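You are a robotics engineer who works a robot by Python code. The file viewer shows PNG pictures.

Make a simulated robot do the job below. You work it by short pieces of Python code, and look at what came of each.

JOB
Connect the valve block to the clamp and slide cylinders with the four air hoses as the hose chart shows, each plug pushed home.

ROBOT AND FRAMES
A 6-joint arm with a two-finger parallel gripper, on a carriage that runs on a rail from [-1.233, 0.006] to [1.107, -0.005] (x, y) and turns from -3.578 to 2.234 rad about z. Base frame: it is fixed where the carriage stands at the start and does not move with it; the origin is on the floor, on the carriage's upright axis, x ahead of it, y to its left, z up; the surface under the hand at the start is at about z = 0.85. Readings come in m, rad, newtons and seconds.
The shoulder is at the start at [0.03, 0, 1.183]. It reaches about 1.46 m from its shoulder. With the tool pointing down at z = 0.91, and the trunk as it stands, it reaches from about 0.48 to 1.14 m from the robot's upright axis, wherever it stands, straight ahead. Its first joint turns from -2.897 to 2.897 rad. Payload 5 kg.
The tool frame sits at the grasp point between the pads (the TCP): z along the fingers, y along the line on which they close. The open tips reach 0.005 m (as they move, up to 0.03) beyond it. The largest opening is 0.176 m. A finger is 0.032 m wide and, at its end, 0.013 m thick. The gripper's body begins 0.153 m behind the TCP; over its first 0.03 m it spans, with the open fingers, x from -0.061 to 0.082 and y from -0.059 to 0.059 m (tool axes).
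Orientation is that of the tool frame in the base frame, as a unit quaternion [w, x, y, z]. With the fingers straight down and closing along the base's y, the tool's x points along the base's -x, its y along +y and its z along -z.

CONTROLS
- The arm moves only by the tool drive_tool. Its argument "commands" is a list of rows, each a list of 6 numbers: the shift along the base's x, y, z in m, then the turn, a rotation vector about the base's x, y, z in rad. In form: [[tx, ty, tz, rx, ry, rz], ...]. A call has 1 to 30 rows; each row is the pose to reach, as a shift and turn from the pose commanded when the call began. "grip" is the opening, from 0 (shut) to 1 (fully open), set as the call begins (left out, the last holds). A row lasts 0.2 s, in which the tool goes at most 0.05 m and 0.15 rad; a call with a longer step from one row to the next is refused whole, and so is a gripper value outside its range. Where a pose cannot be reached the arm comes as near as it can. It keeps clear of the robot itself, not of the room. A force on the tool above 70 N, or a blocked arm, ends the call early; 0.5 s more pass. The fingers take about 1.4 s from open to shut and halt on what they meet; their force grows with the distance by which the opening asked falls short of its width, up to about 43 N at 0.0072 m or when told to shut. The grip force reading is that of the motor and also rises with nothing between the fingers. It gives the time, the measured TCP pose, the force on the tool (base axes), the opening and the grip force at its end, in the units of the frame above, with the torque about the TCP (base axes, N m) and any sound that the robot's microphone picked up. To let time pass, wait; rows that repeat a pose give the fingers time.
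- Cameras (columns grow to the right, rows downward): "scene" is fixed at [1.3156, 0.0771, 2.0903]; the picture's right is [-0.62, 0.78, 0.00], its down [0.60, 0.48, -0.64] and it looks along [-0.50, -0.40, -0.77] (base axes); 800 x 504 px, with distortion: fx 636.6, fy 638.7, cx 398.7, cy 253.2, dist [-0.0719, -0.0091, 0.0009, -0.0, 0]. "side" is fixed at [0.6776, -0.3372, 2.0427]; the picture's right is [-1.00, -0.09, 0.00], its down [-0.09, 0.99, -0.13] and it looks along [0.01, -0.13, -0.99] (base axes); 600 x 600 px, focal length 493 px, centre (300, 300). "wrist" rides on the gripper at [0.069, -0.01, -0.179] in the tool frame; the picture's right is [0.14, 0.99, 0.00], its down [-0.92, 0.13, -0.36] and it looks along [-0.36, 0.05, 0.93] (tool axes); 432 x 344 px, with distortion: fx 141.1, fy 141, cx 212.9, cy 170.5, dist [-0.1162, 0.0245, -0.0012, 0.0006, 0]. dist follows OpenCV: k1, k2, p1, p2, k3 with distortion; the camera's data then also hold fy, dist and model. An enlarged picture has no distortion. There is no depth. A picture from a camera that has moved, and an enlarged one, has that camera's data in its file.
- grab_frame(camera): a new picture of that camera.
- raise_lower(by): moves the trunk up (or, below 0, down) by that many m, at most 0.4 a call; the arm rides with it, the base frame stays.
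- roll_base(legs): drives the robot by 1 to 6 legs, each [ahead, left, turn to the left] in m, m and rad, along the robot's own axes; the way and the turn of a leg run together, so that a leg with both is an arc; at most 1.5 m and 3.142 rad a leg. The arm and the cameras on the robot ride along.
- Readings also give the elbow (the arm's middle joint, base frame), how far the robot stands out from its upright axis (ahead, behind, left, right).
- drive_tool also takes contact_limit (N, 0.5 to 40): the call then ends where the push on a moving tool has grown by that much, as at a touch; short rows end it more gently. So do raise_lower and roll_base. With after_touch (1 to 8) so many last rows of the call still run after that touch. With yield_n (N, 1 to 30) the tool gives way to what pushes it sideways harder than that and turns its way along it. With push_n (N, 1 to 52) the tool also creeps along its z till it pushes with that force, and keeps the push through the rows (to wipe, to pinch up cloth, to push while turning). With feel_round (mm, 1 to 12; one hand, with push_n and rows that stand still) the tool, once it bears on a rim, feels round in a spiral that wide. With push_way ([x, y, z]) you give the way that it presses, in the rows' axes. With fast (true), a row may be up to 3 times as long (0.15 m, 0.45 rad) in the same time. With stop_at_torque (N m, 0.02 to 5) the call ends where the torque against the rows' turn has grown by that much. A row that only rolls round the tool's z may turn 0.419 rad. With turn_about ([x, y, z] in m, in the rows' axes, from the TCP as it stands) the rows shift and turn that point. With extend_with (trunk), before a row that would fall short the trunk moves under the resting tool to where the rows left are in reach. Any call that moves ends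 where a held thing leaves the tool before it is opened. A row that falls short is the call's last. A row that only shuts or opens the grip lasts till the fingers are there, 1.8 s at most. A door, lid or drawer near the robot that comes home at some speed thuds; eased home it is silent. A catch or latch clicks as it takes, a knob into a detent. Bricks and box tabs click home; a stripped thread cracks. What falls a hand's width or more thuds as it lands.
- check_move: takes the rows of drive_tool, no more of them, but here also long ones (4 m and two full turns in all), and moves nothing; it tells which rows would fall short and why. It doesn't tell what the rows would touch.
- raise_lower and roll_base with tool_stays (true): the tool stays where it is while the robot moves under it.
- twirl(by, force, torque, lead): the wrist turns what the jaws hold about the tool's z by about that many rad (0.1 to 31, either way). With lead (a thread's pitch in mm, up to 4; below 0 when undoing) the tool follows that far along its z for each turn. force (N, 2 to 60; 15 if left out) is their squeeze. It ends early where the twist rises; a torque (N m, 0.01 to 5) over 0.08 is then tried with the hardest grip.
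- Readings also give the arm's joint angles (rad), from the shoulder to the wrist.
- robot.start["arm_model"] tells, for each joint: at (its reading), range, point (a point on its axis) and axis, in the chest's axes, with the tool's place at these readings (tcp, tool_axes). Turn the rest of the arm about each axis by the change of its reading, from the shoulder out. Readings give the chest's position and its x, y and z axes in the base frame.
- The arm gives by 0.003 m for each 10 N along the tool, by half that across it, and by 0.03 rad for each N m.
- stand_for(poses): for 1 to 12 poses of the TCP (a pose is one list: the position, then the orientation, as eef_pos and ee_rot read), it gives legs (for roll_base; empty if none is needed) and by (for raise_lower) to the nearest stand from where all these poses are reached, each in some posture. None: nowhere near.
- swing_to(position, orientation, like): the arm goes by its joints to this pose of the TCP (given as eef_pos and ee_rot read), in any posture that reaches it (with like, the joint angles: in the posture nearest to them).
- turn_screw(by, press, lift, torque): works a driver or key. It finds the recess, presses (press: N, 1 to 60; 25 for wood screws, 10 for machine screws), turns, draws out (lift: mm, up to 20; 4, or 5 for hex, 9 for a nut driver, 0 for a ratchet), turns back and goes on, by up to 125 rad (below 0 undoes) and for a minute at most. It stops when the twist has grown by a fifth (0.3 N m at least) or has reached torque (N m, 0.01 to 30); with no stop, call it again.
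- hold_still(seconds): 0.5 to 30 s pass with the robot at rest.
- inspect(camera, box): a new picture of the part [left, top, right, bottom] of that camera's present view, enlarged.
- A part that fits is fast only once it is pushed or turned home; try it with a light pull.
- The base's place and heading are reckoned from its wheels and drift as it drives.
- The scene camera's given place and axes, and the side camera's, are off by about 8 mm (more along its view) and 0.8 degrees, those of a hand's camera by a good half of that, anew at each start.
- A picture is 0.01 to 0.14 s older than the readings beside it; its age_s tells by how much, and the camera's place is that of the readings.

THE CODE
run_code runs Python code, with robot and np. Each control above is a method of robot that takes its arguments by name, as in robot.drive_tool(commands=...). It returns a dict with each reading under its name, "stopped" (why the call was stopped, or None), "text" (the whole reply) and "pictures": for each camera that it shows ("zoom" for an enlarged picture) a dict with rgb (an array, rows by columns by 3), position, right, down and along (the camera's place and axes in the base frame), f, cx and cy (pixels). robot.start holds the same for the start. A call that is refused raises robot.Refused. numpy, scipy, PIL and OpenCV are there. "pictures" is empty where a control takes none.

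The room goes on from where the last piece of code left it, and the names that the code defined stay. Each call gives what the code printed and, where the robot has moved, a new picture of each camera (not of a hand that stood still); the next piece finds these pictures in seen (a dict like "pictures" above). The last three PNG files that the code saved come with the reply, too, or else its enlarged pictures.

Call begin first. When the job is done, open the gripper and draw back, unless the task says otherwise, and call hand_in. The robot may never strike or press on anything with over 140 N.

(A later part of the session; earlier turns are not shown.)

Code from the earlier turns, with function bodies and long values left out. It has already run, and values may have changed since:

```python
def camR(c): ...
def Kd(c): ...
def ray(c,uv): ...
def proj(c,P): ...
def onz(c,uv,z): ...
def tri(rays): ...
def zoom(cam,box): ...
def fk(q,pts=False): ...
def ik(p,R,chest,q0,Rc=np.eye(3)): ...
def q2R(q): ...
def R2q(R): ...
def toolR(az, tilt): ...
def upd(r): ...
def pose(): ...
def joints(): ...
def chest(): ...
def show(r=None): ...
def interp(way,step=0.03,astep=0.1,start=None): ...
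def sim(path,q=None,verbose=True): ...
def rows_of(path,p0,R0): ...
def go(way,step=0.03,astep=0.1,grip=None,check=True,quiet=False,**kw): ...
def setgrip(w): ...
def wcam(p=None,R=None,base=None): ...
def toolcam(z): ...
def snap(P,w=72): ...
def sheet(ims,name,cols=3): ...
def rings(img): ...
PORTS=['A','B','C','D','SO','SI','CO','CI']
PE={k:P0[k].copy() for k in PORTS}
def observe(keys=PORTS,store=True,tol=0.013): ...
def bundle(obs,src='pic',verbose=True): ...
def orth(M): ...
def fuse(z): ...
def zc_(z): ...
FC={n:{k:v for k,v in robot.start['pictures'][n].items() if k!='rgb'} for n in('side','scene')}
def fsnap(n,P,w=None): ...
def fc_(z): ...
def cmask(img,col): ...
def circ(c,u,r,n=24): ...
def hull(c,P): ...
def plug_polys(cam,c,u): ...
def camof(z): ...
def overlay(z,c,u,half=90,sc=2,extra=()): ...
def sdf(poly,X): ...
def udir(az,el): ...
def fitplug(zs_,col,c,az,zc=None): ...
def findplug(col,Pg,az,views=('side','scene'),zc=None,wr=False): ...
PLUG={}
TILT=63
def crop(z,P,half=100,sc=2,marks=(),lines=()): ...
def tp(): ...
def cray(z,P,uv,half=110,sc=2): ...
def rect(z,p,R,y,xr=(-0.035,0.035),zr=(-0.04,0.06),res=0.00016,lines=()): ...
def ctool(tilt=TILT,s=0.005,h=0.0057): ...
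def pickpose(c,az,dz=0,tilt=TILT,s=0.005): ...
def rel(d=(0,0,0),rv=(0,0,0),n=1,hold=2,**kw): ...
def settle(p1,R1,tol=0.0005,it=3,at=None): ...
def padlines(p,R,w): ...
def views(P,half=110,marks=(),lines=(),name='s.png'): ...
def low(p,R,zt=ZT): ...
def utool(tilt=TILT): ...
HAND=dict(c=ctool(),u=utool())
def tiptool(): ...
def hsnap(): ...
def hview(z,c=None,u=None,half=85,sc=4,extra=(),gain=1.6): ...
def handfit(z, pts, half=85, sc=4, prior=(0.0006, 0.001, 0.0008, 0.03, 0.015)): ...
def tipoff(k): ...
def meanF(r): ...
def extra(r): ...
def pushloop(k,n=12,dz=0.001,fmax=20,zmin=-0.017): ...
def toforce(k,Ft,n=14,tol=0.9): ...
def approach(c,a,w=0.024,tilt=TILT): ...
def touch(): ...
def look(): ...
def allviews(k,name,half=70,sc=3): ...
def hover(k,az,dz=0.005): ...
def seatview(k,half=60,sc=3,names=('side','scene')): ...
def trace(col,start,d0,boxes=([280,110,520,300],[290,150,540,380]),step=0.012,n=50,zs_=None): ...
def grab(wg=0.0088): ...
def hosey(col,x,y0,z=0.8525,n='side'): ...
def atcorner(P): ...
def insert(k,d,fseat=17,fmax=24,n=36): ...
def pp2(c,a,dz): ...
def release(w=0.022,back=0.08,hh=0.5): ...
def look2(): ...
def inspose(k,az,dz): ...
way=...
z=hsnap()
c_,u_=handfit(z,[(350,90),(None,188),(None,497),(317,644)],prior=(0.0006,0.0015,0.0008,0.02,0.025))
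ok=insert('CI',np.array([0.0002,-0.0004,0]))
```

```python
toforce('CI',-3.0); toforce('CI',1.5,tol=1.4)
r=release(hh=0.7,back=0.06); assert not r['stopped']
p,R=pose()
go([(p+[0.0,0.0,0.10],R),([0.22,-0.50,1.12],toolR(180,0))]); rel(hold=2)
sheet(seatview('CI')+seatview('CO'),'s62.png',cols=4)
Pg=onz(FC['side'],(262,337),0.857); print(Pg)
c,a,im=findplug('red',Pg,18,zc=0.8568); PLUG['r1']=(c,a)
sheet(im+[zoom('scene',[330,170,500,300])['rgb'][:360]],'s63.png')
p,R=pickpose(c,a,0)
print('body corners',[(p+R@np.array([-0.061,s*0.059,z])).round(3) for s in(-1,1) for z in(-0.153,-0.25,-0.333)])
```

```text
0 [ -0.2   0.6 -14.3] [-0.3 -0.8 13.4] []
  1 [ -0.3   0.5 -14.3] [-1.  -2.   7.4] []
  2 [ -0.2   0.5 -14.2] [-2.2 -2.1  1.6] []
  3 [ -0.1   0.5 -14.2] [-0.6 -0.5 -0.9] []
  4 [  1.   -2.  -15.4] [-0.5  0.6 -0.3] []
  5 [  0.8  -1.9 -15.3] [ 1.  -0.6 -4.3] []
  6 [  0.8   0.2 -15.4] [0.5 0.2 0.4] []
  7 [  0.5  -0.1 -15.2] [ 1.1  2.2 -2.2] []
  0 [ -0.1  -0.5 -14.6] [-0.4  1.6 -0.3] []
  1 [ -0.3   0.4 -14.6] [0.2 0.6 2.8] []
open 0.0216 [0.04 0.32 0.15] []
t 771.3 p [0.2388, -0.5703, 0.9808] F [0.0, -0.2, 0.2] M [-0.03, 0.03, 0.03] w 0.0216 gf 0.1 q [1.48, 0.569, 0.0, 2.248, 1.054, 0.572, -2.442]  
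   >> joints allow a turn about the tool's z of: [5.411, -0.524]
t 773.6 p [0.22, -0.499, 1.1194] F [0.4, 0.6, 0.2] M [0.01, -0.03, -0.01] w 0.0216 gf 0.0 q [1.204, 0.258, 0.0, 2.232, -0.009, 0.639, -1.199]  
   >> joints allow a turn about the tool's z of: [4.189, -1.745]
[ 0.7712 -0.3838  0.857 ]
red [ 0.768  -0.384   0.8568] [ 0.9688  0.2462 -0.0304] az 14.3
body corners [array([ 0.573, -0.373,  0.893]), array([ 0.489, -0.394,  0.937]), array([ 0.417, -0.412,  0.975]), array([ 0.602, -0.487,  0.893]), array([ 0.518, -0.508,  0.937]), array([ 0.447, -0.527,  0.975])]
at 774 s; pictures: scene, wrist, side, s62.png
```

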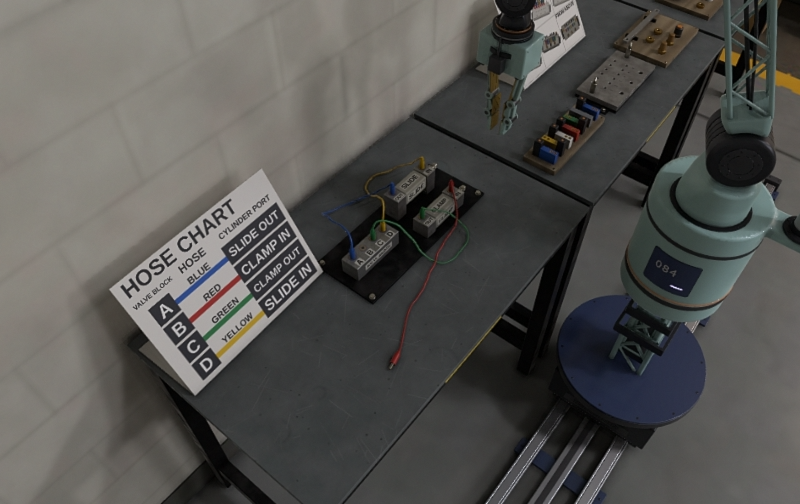

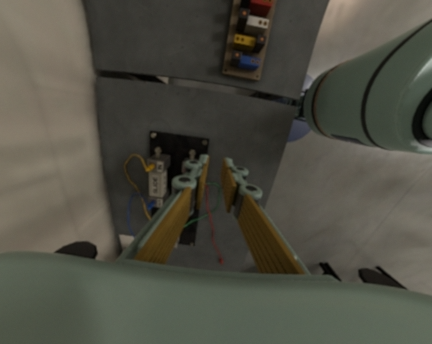

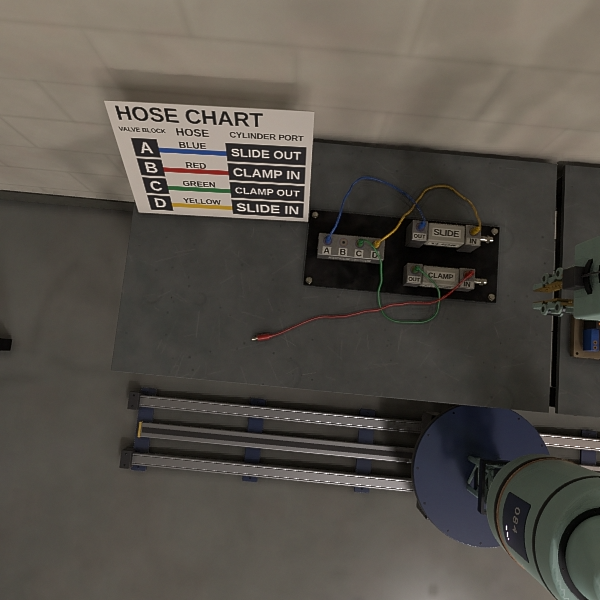

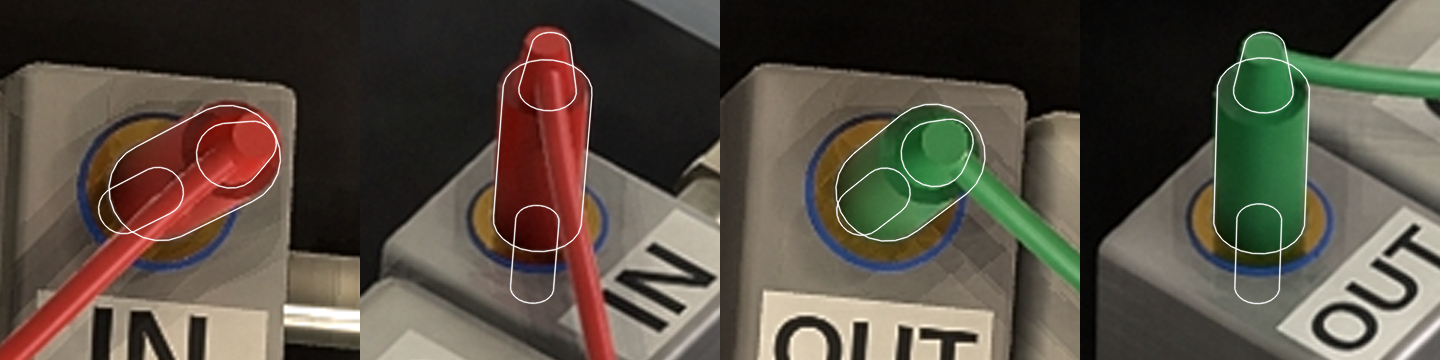

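```python
way1=[([0.50,-0.42,1.14],toolR(80,0)),([0.70,-0.40,1.10],toolR(20,0))]
way2=[([0.74,-0.39,1.04],toolR(15,TILT)),pickpose(c,a,0.06)]
sim(interp(way1+way2+[pickpose(c,a,0)]))
go(way1,grip=0.024/0.176)
t=robot.check_move(commands=rows_of(way2+[pickpose(c,a,0)],*pose()))['text']; print(t)
assert 'every row' in t
go(way2,astep=0.07)
approach(c,a); p,R=touch(); print('plug in tool',R.T@(c-p),ctool())
views(c,marks=[c],name='s64.png');
```

```text
sim n 47 err 0.0 jump 0.25 end [0.82 1.   0.   2.11 2.05 1.08 0.03] min|j6| 0.53 lo [ 0.54  0.26  0.    1.7  -0.01  0.53 -1.08] hi [1.17 1.   0.   2.22 2.05 1.08 2.25]
t 781.0 p [0.7021, -0.4011, 1.1011] F [-0.1, 0.8, 0.0] M [-0.05, -0.02, -0.01] w 0.0236 gf 0.1 q [0.536, 0.581, 0.0, 1.686, -0.003, 0.876, 2.262]  
   >> joints allow a turn about the tool's z of: [0.698, -5.236]
every row is in reach
t 785.4 p [0.7473, -0.3894, 0.9369] F [0.0, 0.1, 0.6] M [-0.03, 0.08, -0.02] w 0.0236 gf 0.0 q [0.824, 0.904, 0.0, 2.14, 2.025, 1.061, 0.094]  
   >> joints allow a turn about the tool's z of: [2.793, -2.967]
settled 2 [-1.3 -0.6 -0.9] [ 0.003 -0.007  0.   ]
stopped in row 14: the force on the tool changed by as much as was asked; the commanded pose now lies on the row's line, as far along as the tool got
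corner z 0.8502 [-0.21  0.33 -0.12]
plug in tool [-0.0085  0.0013  0.0283] [-0.0087  0.      0.0294]
at 794 s; pictures: scene, wrist, side, s64.png
```

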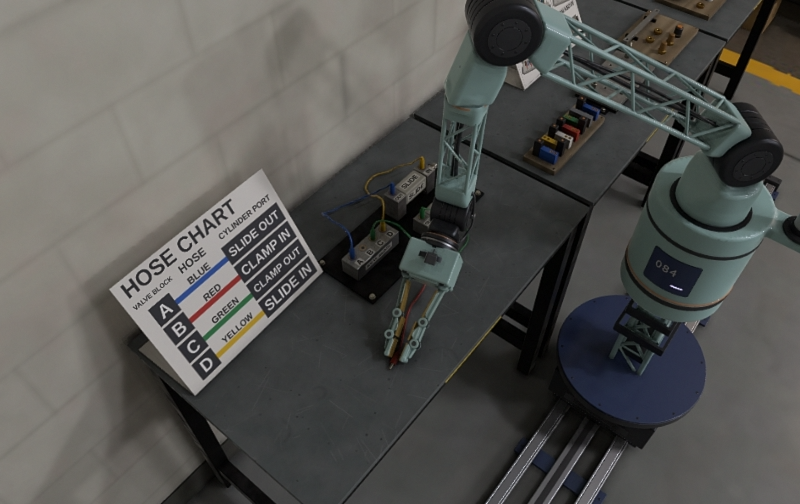

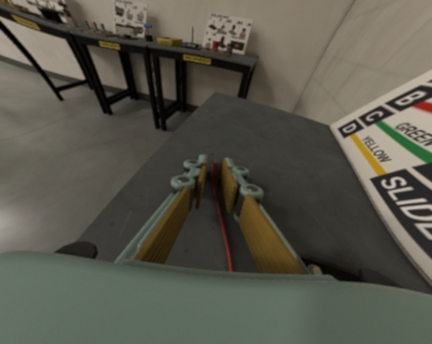

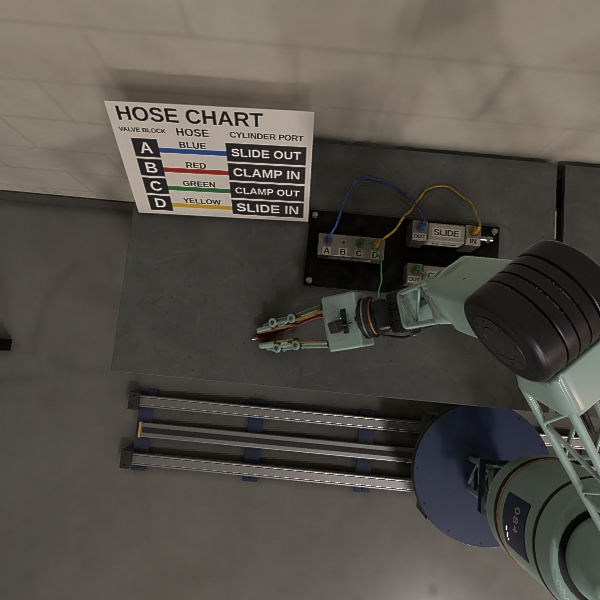

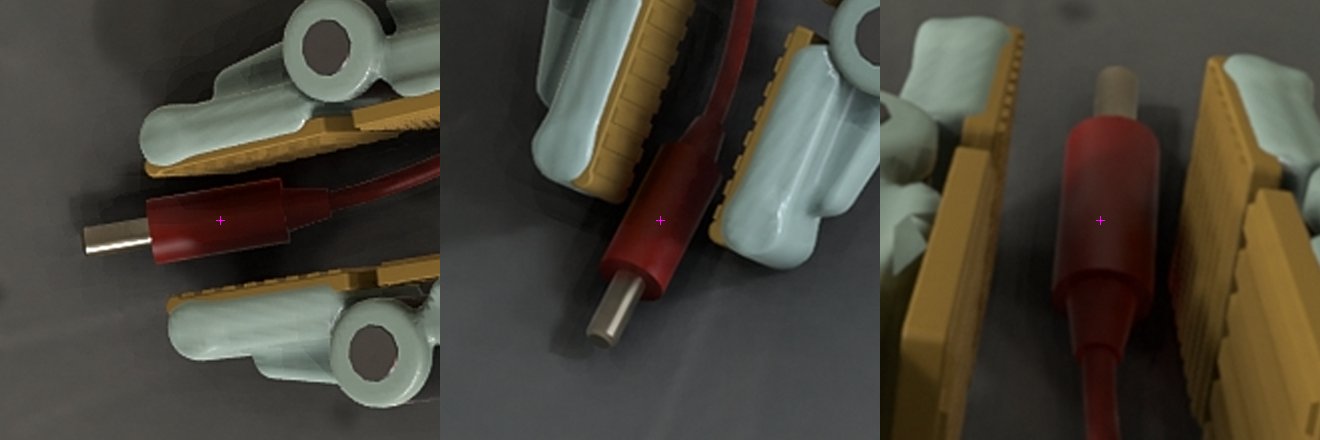

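```python
uu=udir(np.radians(a),0); rel(-0.001*uu+0.0015*R[:,1],hold=2); p,R=tp(); print(R.T@(c-p),low(p,R,0.0283))
assert grab()
way=[([0.70,-0.42,0.98],toolR(18,58)),([0.64,-0.48,1.06],toolR(30,10)),([0.61,-0.55,1.06],toolR(65,-10)),inspose('B',85,0.07)]
sim(interp(way+[inspose('B',85,-0.016)])); go(way,step=0.012,astep=0.05); rel(hold=3)
sheet([zoom('scene',[300,160,500,310])['rgb'],zoom('side',[280,170,520,370])['rgb'][40:546]],'s65.png')
z=hsnap(); sheet(hview(z,gain=2.0),'s66.png')
```

```text
[-0.008  -0.0001  0.0286] 0.8498779439750956
grab 0.013 19.7 [ 0.07 -0.01  0.26] []
lift 0.013 19.8 [-0.4   0.29 -0.09] []
lift 0.013 19.3 [-0.17  0.08  0.11] []
sim n 29 err 0.0 jump 0.21 end [ 0.66  0.75  0.    1.9  -1.08  0.45  1.98] min|j6| 0.45 lo [ 0.66  0.59  0.    1.72 -1.08  0.45  0.11] hi [0.9  0.91 0.   2.12 1.98 1.03 1.98]
t 812.7 p [0.601, -0.5984, 1.0255] F [-0.2, 0.1, -0.2] M [0.0, 0.0, 0.03] w 0.013 gf 19.6 q [0.656, 0.639, 0.0, 1.873, -0.852, 0.527, 1.733]  
   >> joints allow a turn about the tool's z of: [1.222, -4.712]
at 814 s; pictures: scene, wrist, side, s65.png, s66.png
```

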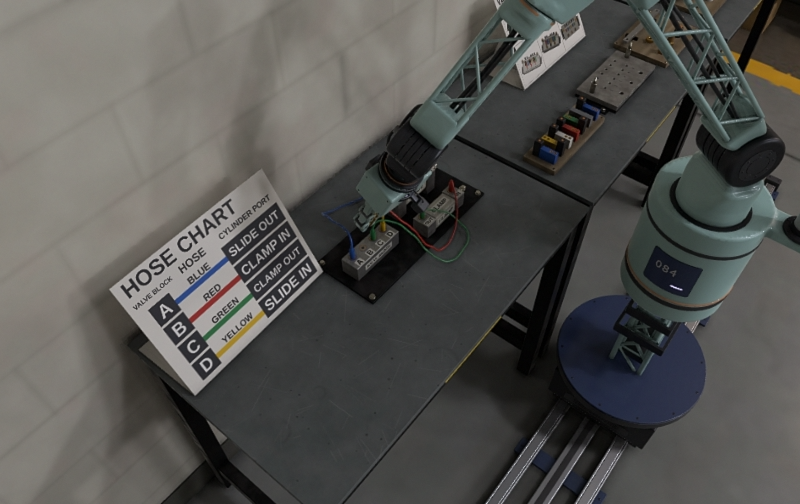

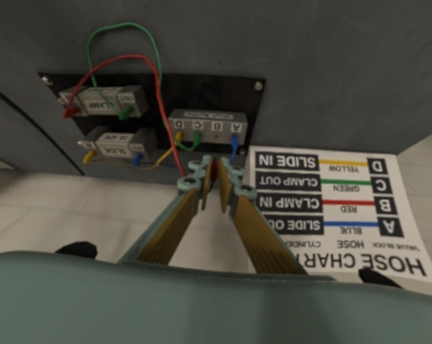

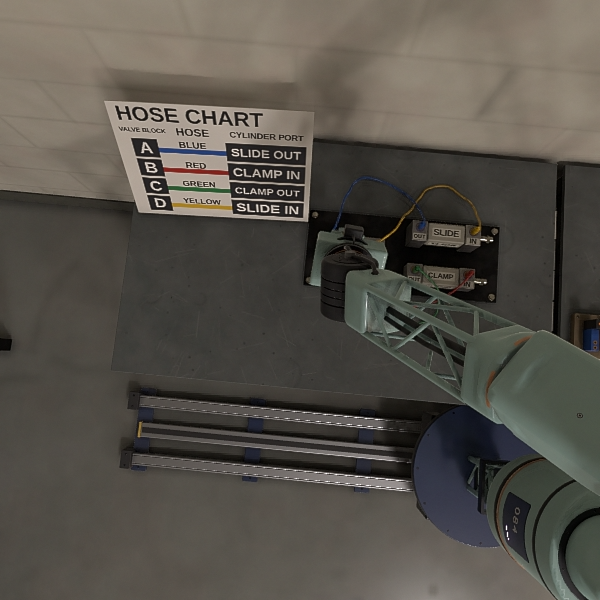

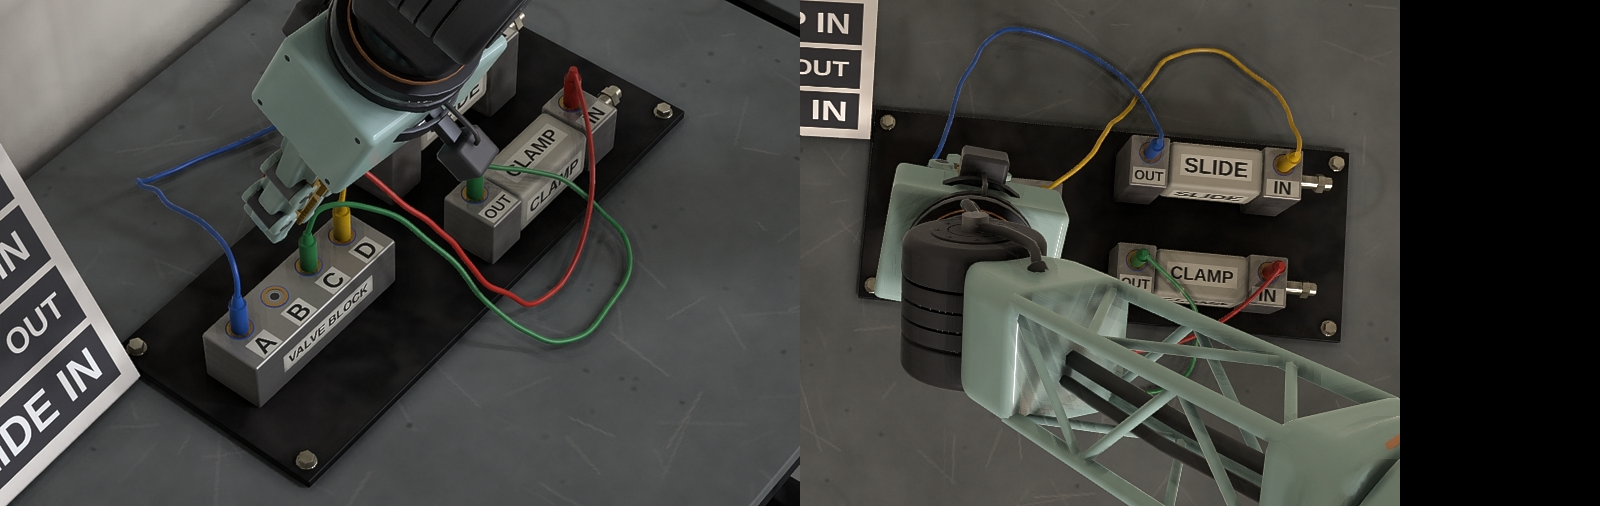

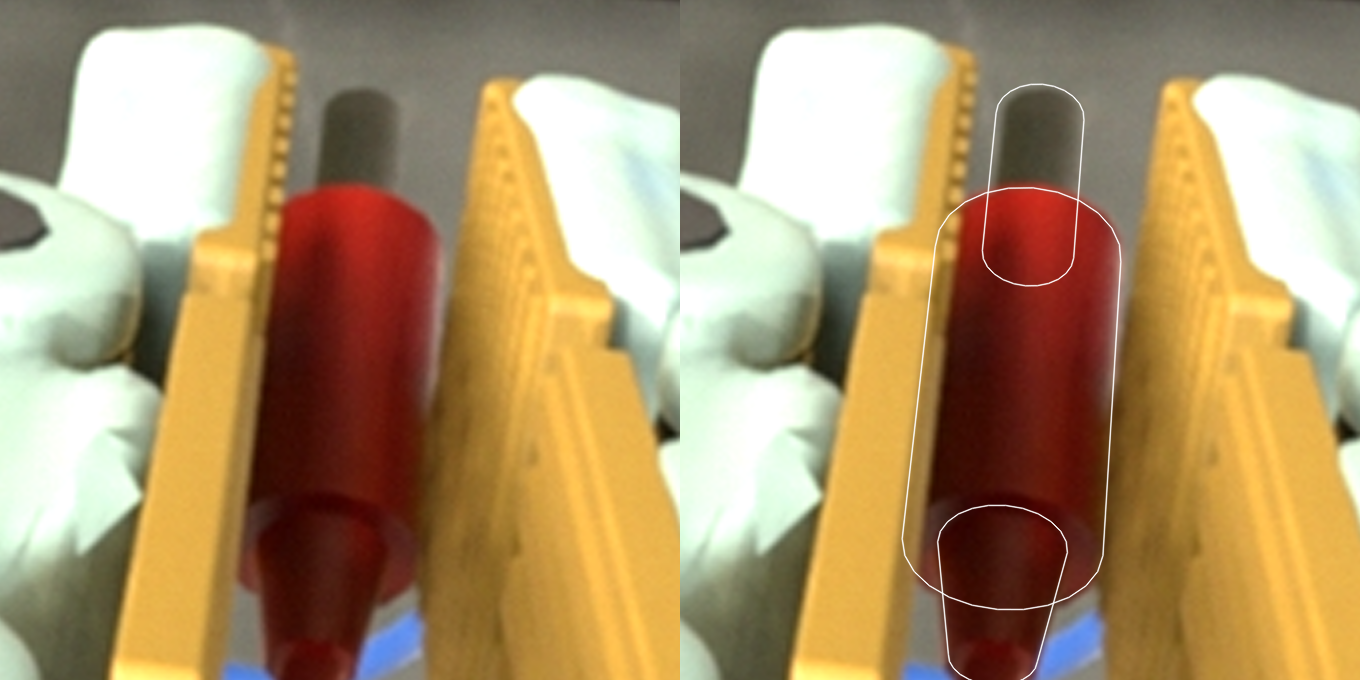

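```python
c_,u_=handfit(z,[(361,88),(None,184),(None,492),(313,640)],prior=(0.0006,0.0015,0.0008,0.02,0.02)); print(c_,u_)
HAND.update(c=c_,u=u_)
go([inspose('B',87,0.04)],step=0.006,contact_limit=3,quiet=True)
hover('B',87); d=allviews('B','s67.png'); show()
z=snap(PE['B']+[0,0,0.025],w=100)
sheet([np.clip(z['rgb']*1.4,0,255).astype(np.uint8),crop(fsnap('scene',PE['B']),PE['B']+[0,0,0.02],170,1.0)],'s68.png')
```

```text
handfit [ 0.0002 -0.0005  0.0001  0.017  -0.0012] [-1.2 -0.   2.3 -0.9 -0.2  0.   0.3 -0.4  0.1  0.8 -0.1]
[-0.008  -0.0001  0.0295] [ 0.469  -0.0012  0.8832]
settled 2 [-0.  -0.7  1.9] [ 0.    -0.007 -0.008]
tip-port mm [0.  0.7 3.1] axis [-0.007 -0.    -1.   ]
t 820.1 p [0.5991, -0.5983, 0.9576] F [0.3, -0.3, -0.8] M [-0.04, 0.04, 0.02] w 0.013 gf 19.8 q [0.654, 0.719, 0.0, 1.92, -1.108, 0.447, 1.967]  
   >> mean force: [-0.03, -0.44, -0.64]
   >> joints allow a turn about the tool's z of: [1.047, -4.887]
at 820 s; pictures: scene, wrist, side, s67.png, s68.png
```

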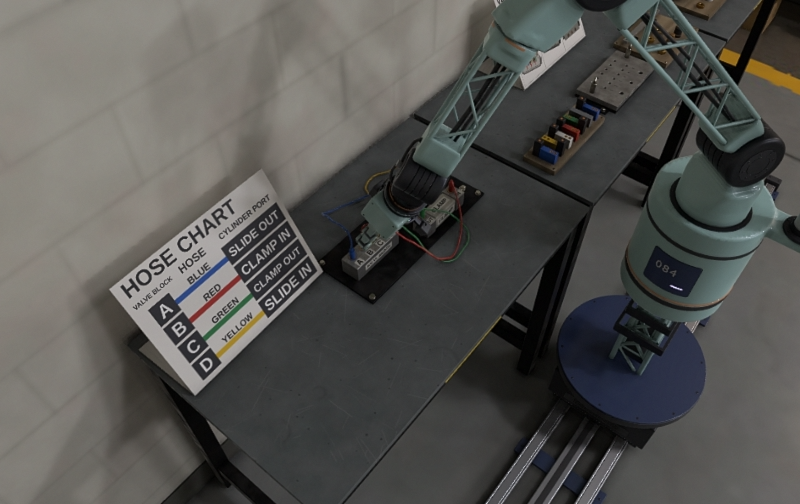

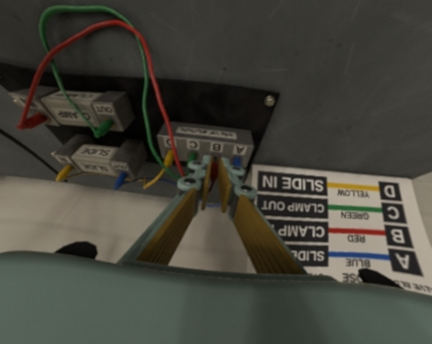

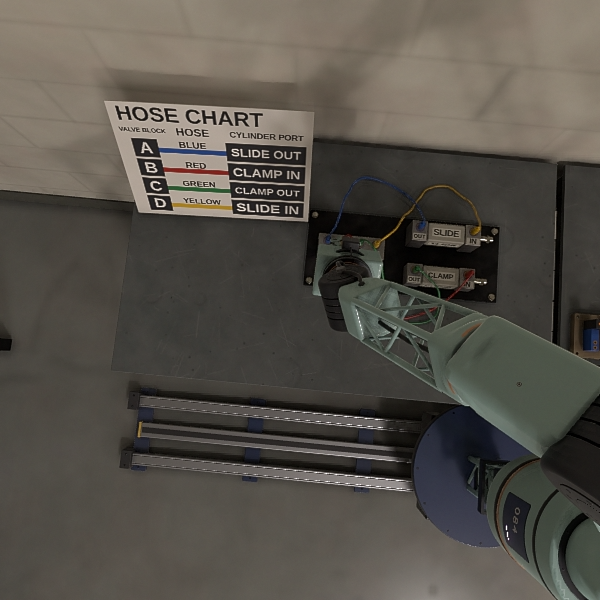

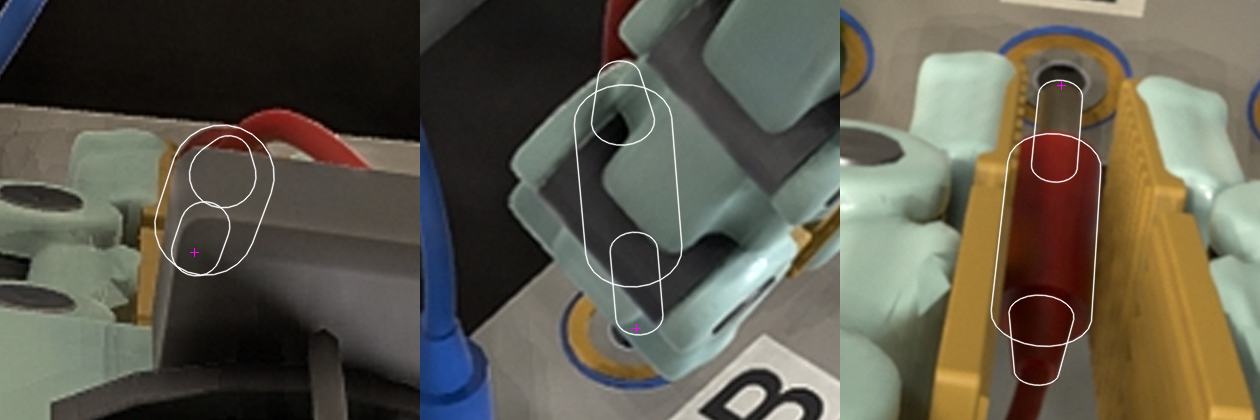

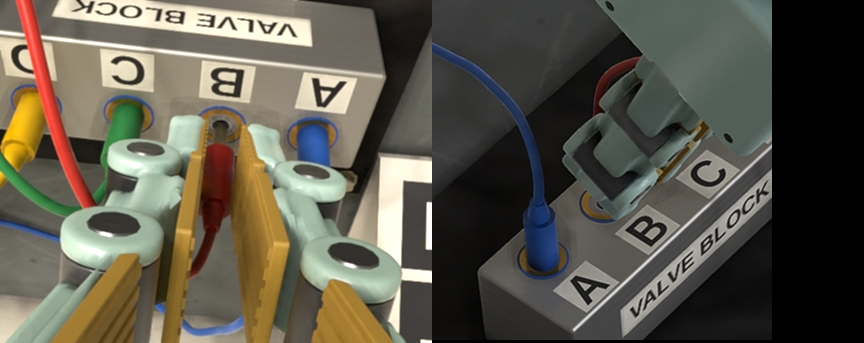

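```python
ok=insert('B',np.array([0.0,0.0003,0])); print(ok); allviews('B','s69.png')
```

```text
first [-1.1  1.5 -4.6] [ 0.  -0.2  0.3]
0 [-0.9  1.4 -4.7] [-0.7 -0.   2.1] 0.013 []
1 [-0.   0.5 -5.5] [-1.4 -1.1  3.3] 0.013 []
2 [-0.   0.5 -5.8] [0.2 0.6 4.2] 0.013 []
3 [ 1.4  1.4 -6.5] [1.  1.1 2.9] 0.013 []
  squeeze 0.013 42.8 []
4 [ 0.3  1.3 -7.8] [-0.1 -0.1  3.9] 0.013 []
5 [ 0.2  1.2 -8. ] [ 0.3 -0.4  3.4] 0.013 []
6 [-0.3  1.2 -9. ] [-0.5  0.   4.2] 0.013 []
7 [-0.4  1.5 -9.2] [ 0.3 -2.   7. ] 0.013 []
8 [  0.1   1.1 -10.8] [0.3 0.1 8.9] 0.013 []
9 [  0.2   0.8 -11.1] [-1.7  0.8  9.6] 0.013 []
10 [  0.1   1.  -11.7] [ 0.2  0.5 10.9] 0.013 []
11 [ -0.3   1.2 -12.6] [ 0.2  0.1 11.1] 0.013 []
12 [ -0.3   1.  -13.6] [-0.8 -0.9  9. ] 0.013 ['heard: snap']
13 [ -1.1   0.3 -14.5] [-1.6  0.1  9. ] 0.013 []
14 [  0.7   1.  -13.9] [-1.7 -1.3  9.6] 0.013 []
15 [  0.5   0.8 -14. ] [-0.3 -0.4 12.6] 0.013 []
16 [  0.5   0.7 -14. ] [-1.2  1.8 14.2] 0.013 []
17 [  0.5   0.6 -14. ] [-0.5  0.8 16.8] 0.013 []
18 [  0.6   0.6 -14. ] [-0.8 -0.2 19.2] 0.013 []
True
tip-port mm [  0.    0.3 -14.8] axis [-0.001 -0.012 -1.   ]
at 843 s; pictures: scene, wrist, side, s69.png
```

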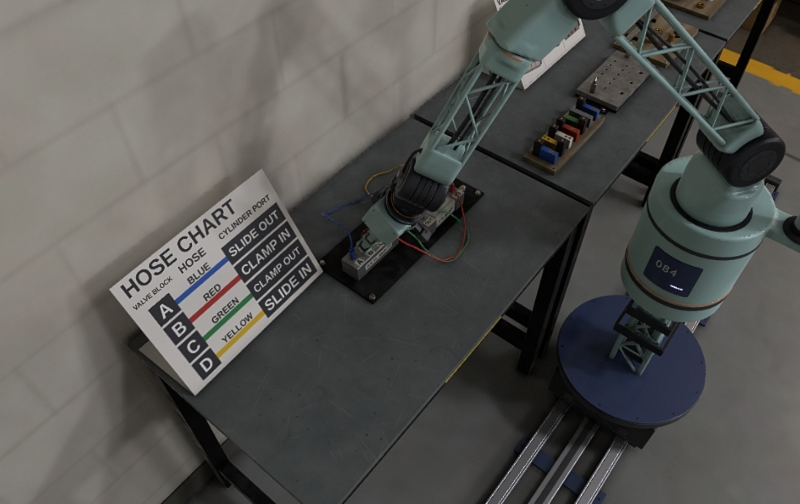

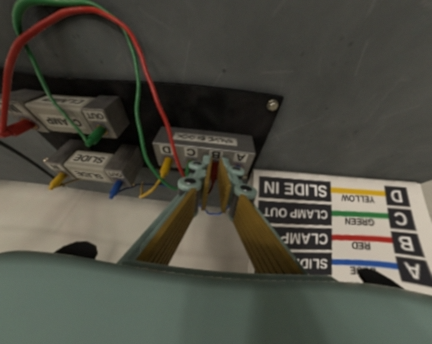

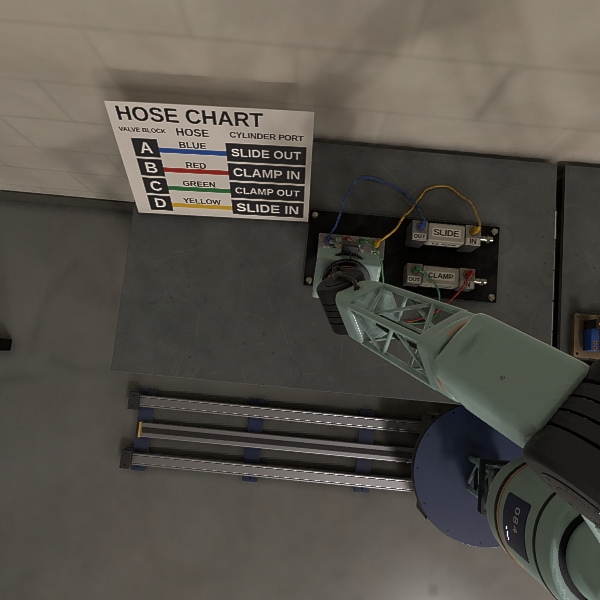

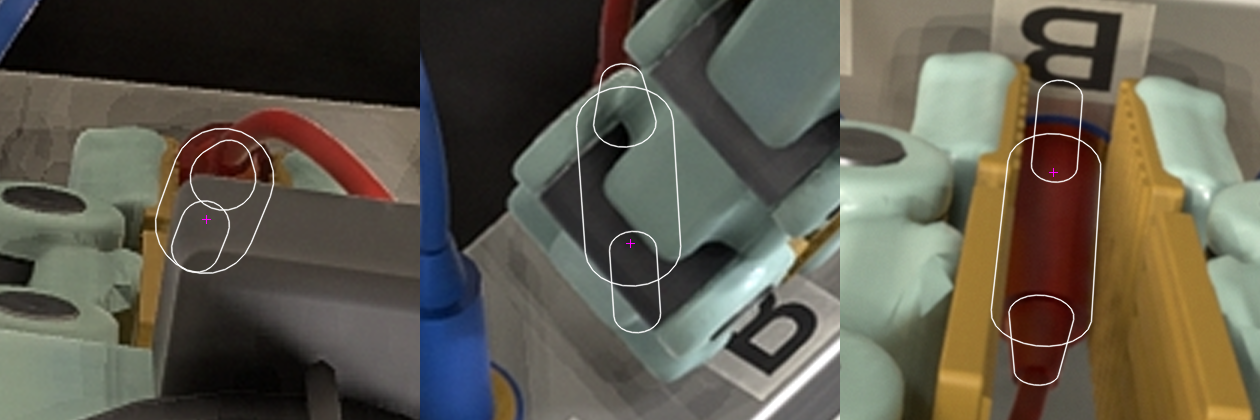

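```python
toforce('B',-3.0); toforce('B',1.5,tol=1.4)
r=release(w=0.020,hh=0.9,back=0.045); assert not r['stopped']
r=rel((0.05,0.035,0.03),n=12,hold=2,contact_limit=3); show(r); assert not r['stopped']
r=rel((0.02,0.0,0.08),n=12,hold=2,contact_limit=3); show(r)
sheet([zoom('scene',[300,160,500,310])['rgb'],zoom('wrist',[100,60,330,243])['rgb']],'s70.png')
```

```text
0 [  0.5   0.6 -14.1] [-0.3 -0.  14.6] []
  1 [  0.5   0.6 -14. ] [ 4.1 -0.1  9. ] []
  2 [  0.5   0.6 -14.9] [1.9 1.5 4.4] []
  3 [  0.5   0.3 -14.9] [1.2 2.  3.6] []
  4 [ -0.1  -0.1 -16.6] [1.9 1.6 2.6] []
  5 [  0.1  -0.3 -16.7] [0.6 0.4 0.2] []
  6 [  0.8  -0.5 -14.5] [ 1.2 -1.2 -4. ] []
  7 [ -0.3   2.5 -15.3] [ 1.  -0.7 -0.1] []
  8 [ -0.1   1.9 -15.1] [ 2.2  1.6 -2.2] []
  0 [ -0.    1.4 -15. ] [ 0.3  0.9 -2.9] []
  1 [ -0.    1.8 -15. ] [-0.3  0.4  2. ] []
open 0.0204 [-0.29  0.   -0.38] []
t 857.0 p [0.602, -0.5577, 0.9575] F [0.4, 0.2, -0.6] M [-0.04, -0.03, -0.02] w 0.0204 gf 0.1 q [0.606, 0.702, 0.0, 1.972, -1.15, 0.454, 2.066]  
   >> joints allow a turn about the tool's z of: [0.873, -5.061]
t 860.4 p [0.6516, -0.5249, 0.9886] F [-0.6, 0.6, 0.7] M [0.03, 0.02, 0.0] w 0.0204 gf 0.1 q [0.529, 0.682, 0.0, 1.908, -0.979, 0.527, 1.95]  
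   >> mean force: [0.45, 0.14, 0.23]
   >> joints allow a turn about the tool's z of: [1.047, -4.887]
t 864.4 p [0.6714, -0.5244, 1.0666] F [0.2, 0.4, -0.4] M [-0.02, -0.03, 0.01] w 0.0204 gf 0.1 q [0.515, 0.607, 0.0, 1.829, -0.794, 0.63, 1.742]  
   >> mean force: [-0.14, -0.01, 0.05]
   >> joints allow a turn about the tool's z of: [1.222, -4.712]
at 864 s; pictures: scene, wrist, side, s70.png
```

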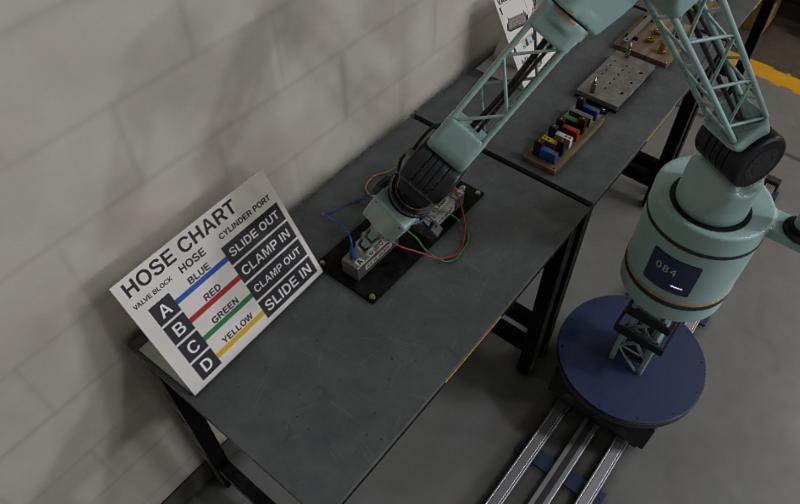

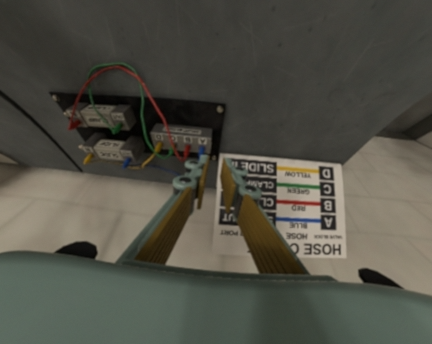

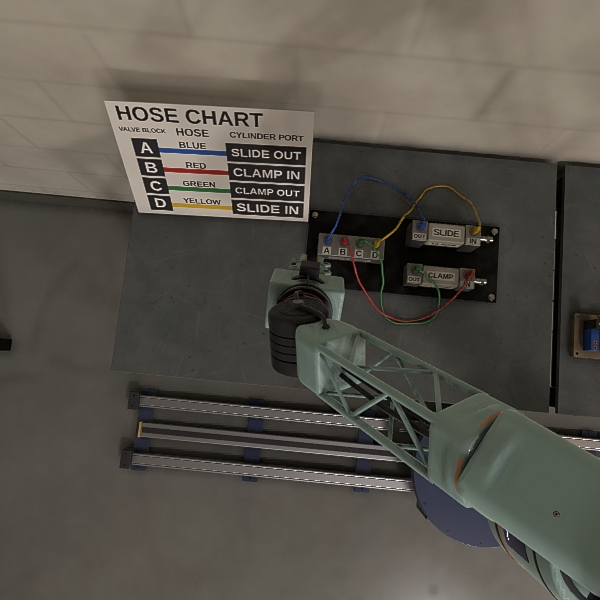

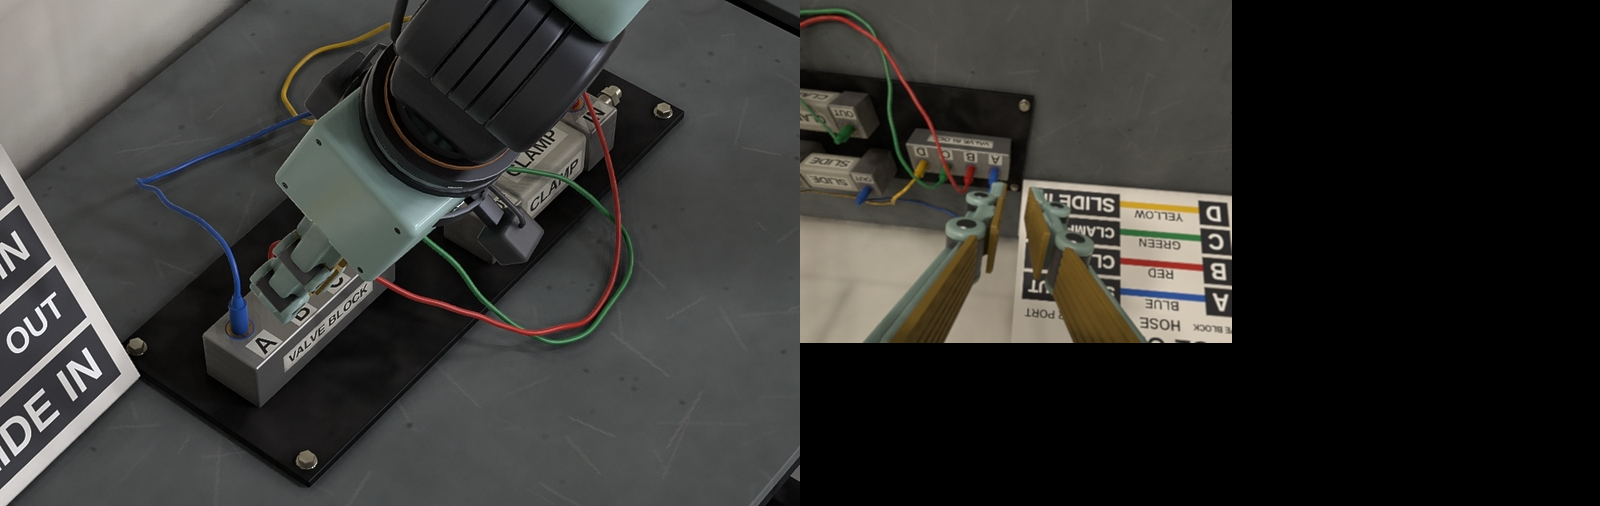

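```python
way=[([0.62,-0.46,1.06],toolR(65,-40)),([0.58,-0.45,1.02],toolR(65,-45))]
sim(interp(way)); go(way,grip=0.16/0.176,astep=0.06); rel(hold=3)
ims=[]
for k in PORTS:
    z=snap(PE[k]+[0,0,0.012]); z['rgb']=np.clip(z['rgb']*1.5,0,255).astype(np.uint8)
    ims.append(crop(z,PE[k]+[0,0,0.012],55,3))
sheet(ims,'s71.png',cols=4)
```

```text
sim n 7 err 0.0 jump 0.16 end [ 0.35  0.68  0.    2.01 -1.09  0.92  2.56] min|j6| 0.68 lo [ 0.35  0.61  0.    1.85 -1.09  0.68  1.9 ] hi [ 0.48  0.68  0.    2.01 -0.86  0.92  2.56]
t 866.9 p [0.5801, -0.4498, 1.0223] F [0.3, 0.5, -0.6] M [-0.07, 0.03, -0.02] w 0.1601 gf 0.1 q [0.347, 0.679, 0.0, 2.005, -1.089, 0.918, 2.557]  
   >> joints allow a turn about the tool's z of: [0.349, -5.585]
at 868 s; pictures: scene, wrist, side, s71.png
```

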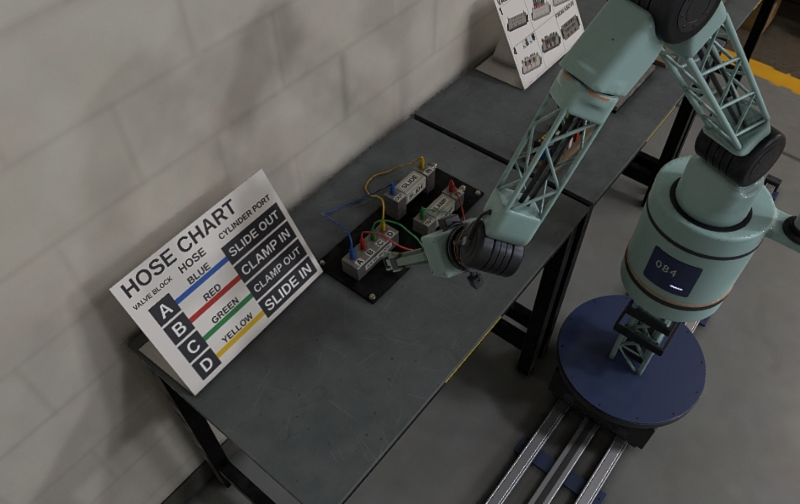

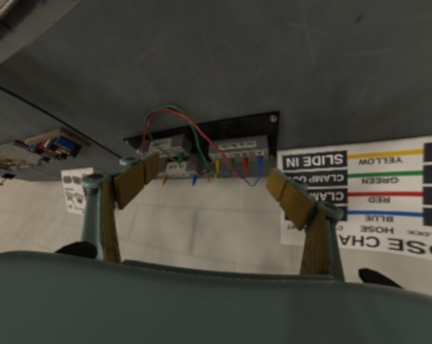

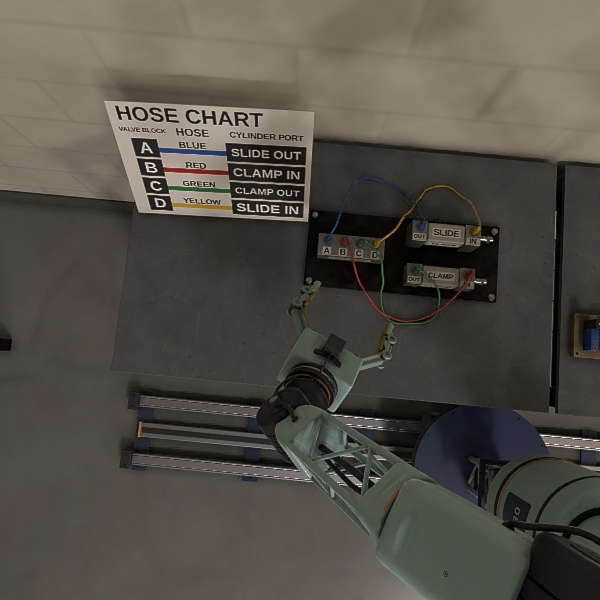

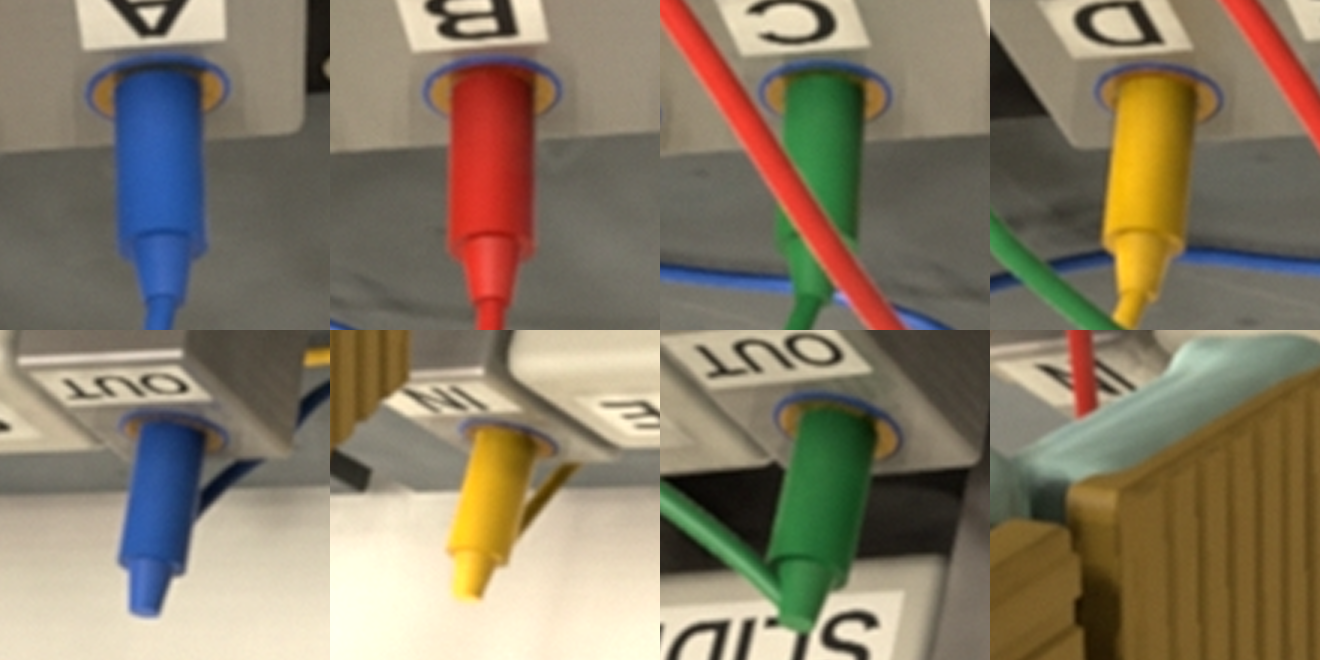

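```python
way=[([0.56,-0.44,1.05],toolR(65,-45)),([0.47,-0.43,1.05],toolR(55,-45))]
sim(interp(way)); go(way,astep=0.06); rel(hold=3)
ims=[]
for k in ('CI','SI','CO'):
    z=snap(PE[k]+[0,0,0.012]); z['rgb']=np.clip(z['rgb']*1.5,0,255).astype(np.uint8)
    ims.append(crop(z,PE[k]+[0,0,0.012],55,3))
sheet(ims,'s72.png',cols=4)
way=[([0.50,-0.44,1.18],toolR(70,-10)),([0.40,-0.46,1.22],toolR(125,0)),([0.16,-0.50,1.22],toolR(180,0))]
sim(interp(way)); go(way,grip=1.0)
show(upd(robot.hold_still(seconds=5)))
sheet([seatview(k,names=('scene',))[0] for k in PORTS],'s73.png',cols=4)
sheet([zoom('scene',[305,140,505,300])['rgb'],zoom('side',[295,160,510,340])['rgb'][47:553]],'s74.png')
```

```text
sim n 6 err 0.0 jump 0.03 end [ 0.39  0.58  0.    2.15 -1.02  0.94  2.65] min|j6| 0.92 lo [ 0.35  0.58  0.    2.03 -1.08  0.92  2.54] hi [ 0.39  0.65  0.    2.15 -1.02  0.94  2.65]
t 869.5 p [0.4692, -0.4298, 1.0505] F [0.1, 0.4, -0.3] M [0.02, 0.05, -0.06] w 0.1601 gf 0.1 q [0.389, 0.583, 0.0, 2.159, -1.033, 0.937, 2.655]  
   >> joints allow a turn about the tool's z of: [0.349, -5.585]
sim n 27 err 0.0 jump 0.2 end [ 1.32  0.13  0.    2.14  0.    0.87 -1.32] min|j6| 0.76 lo [ 0.42  0.13  0.    1.99 -0.97  0.76 -1.32] hi [1.32 0.52 0.   2.15 0.   0.91 2.51]
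t 876.7 p [0.1612, -0.4988, 1.2185] F [0.6, -0.8, 0.6] M [-0.01, 0.08, -0.01] w 0.1758 gf 0.0 q [1.312, 0.124, 0.0, 2.149, -0.003, 0.862, -1.314]  
   >> joints allow a turn about the tool's z of: [4.189, -1.571]
t 881.7 p [0.1614, -0.4987, 1.2188] F [0.1, -0.5, 0.1] M [0.0, 0.0, -0.03] w 0.1758 gf 0.1 q [1.306, 0.124, 0.0, 2.149, -0.016, 0.862, -1.297]  
   >> mean force: [-0.06, -0.08, 0.04]
at 882 s; pictures: scene, wrist, side, s72.png, s73.png, s74.png
```

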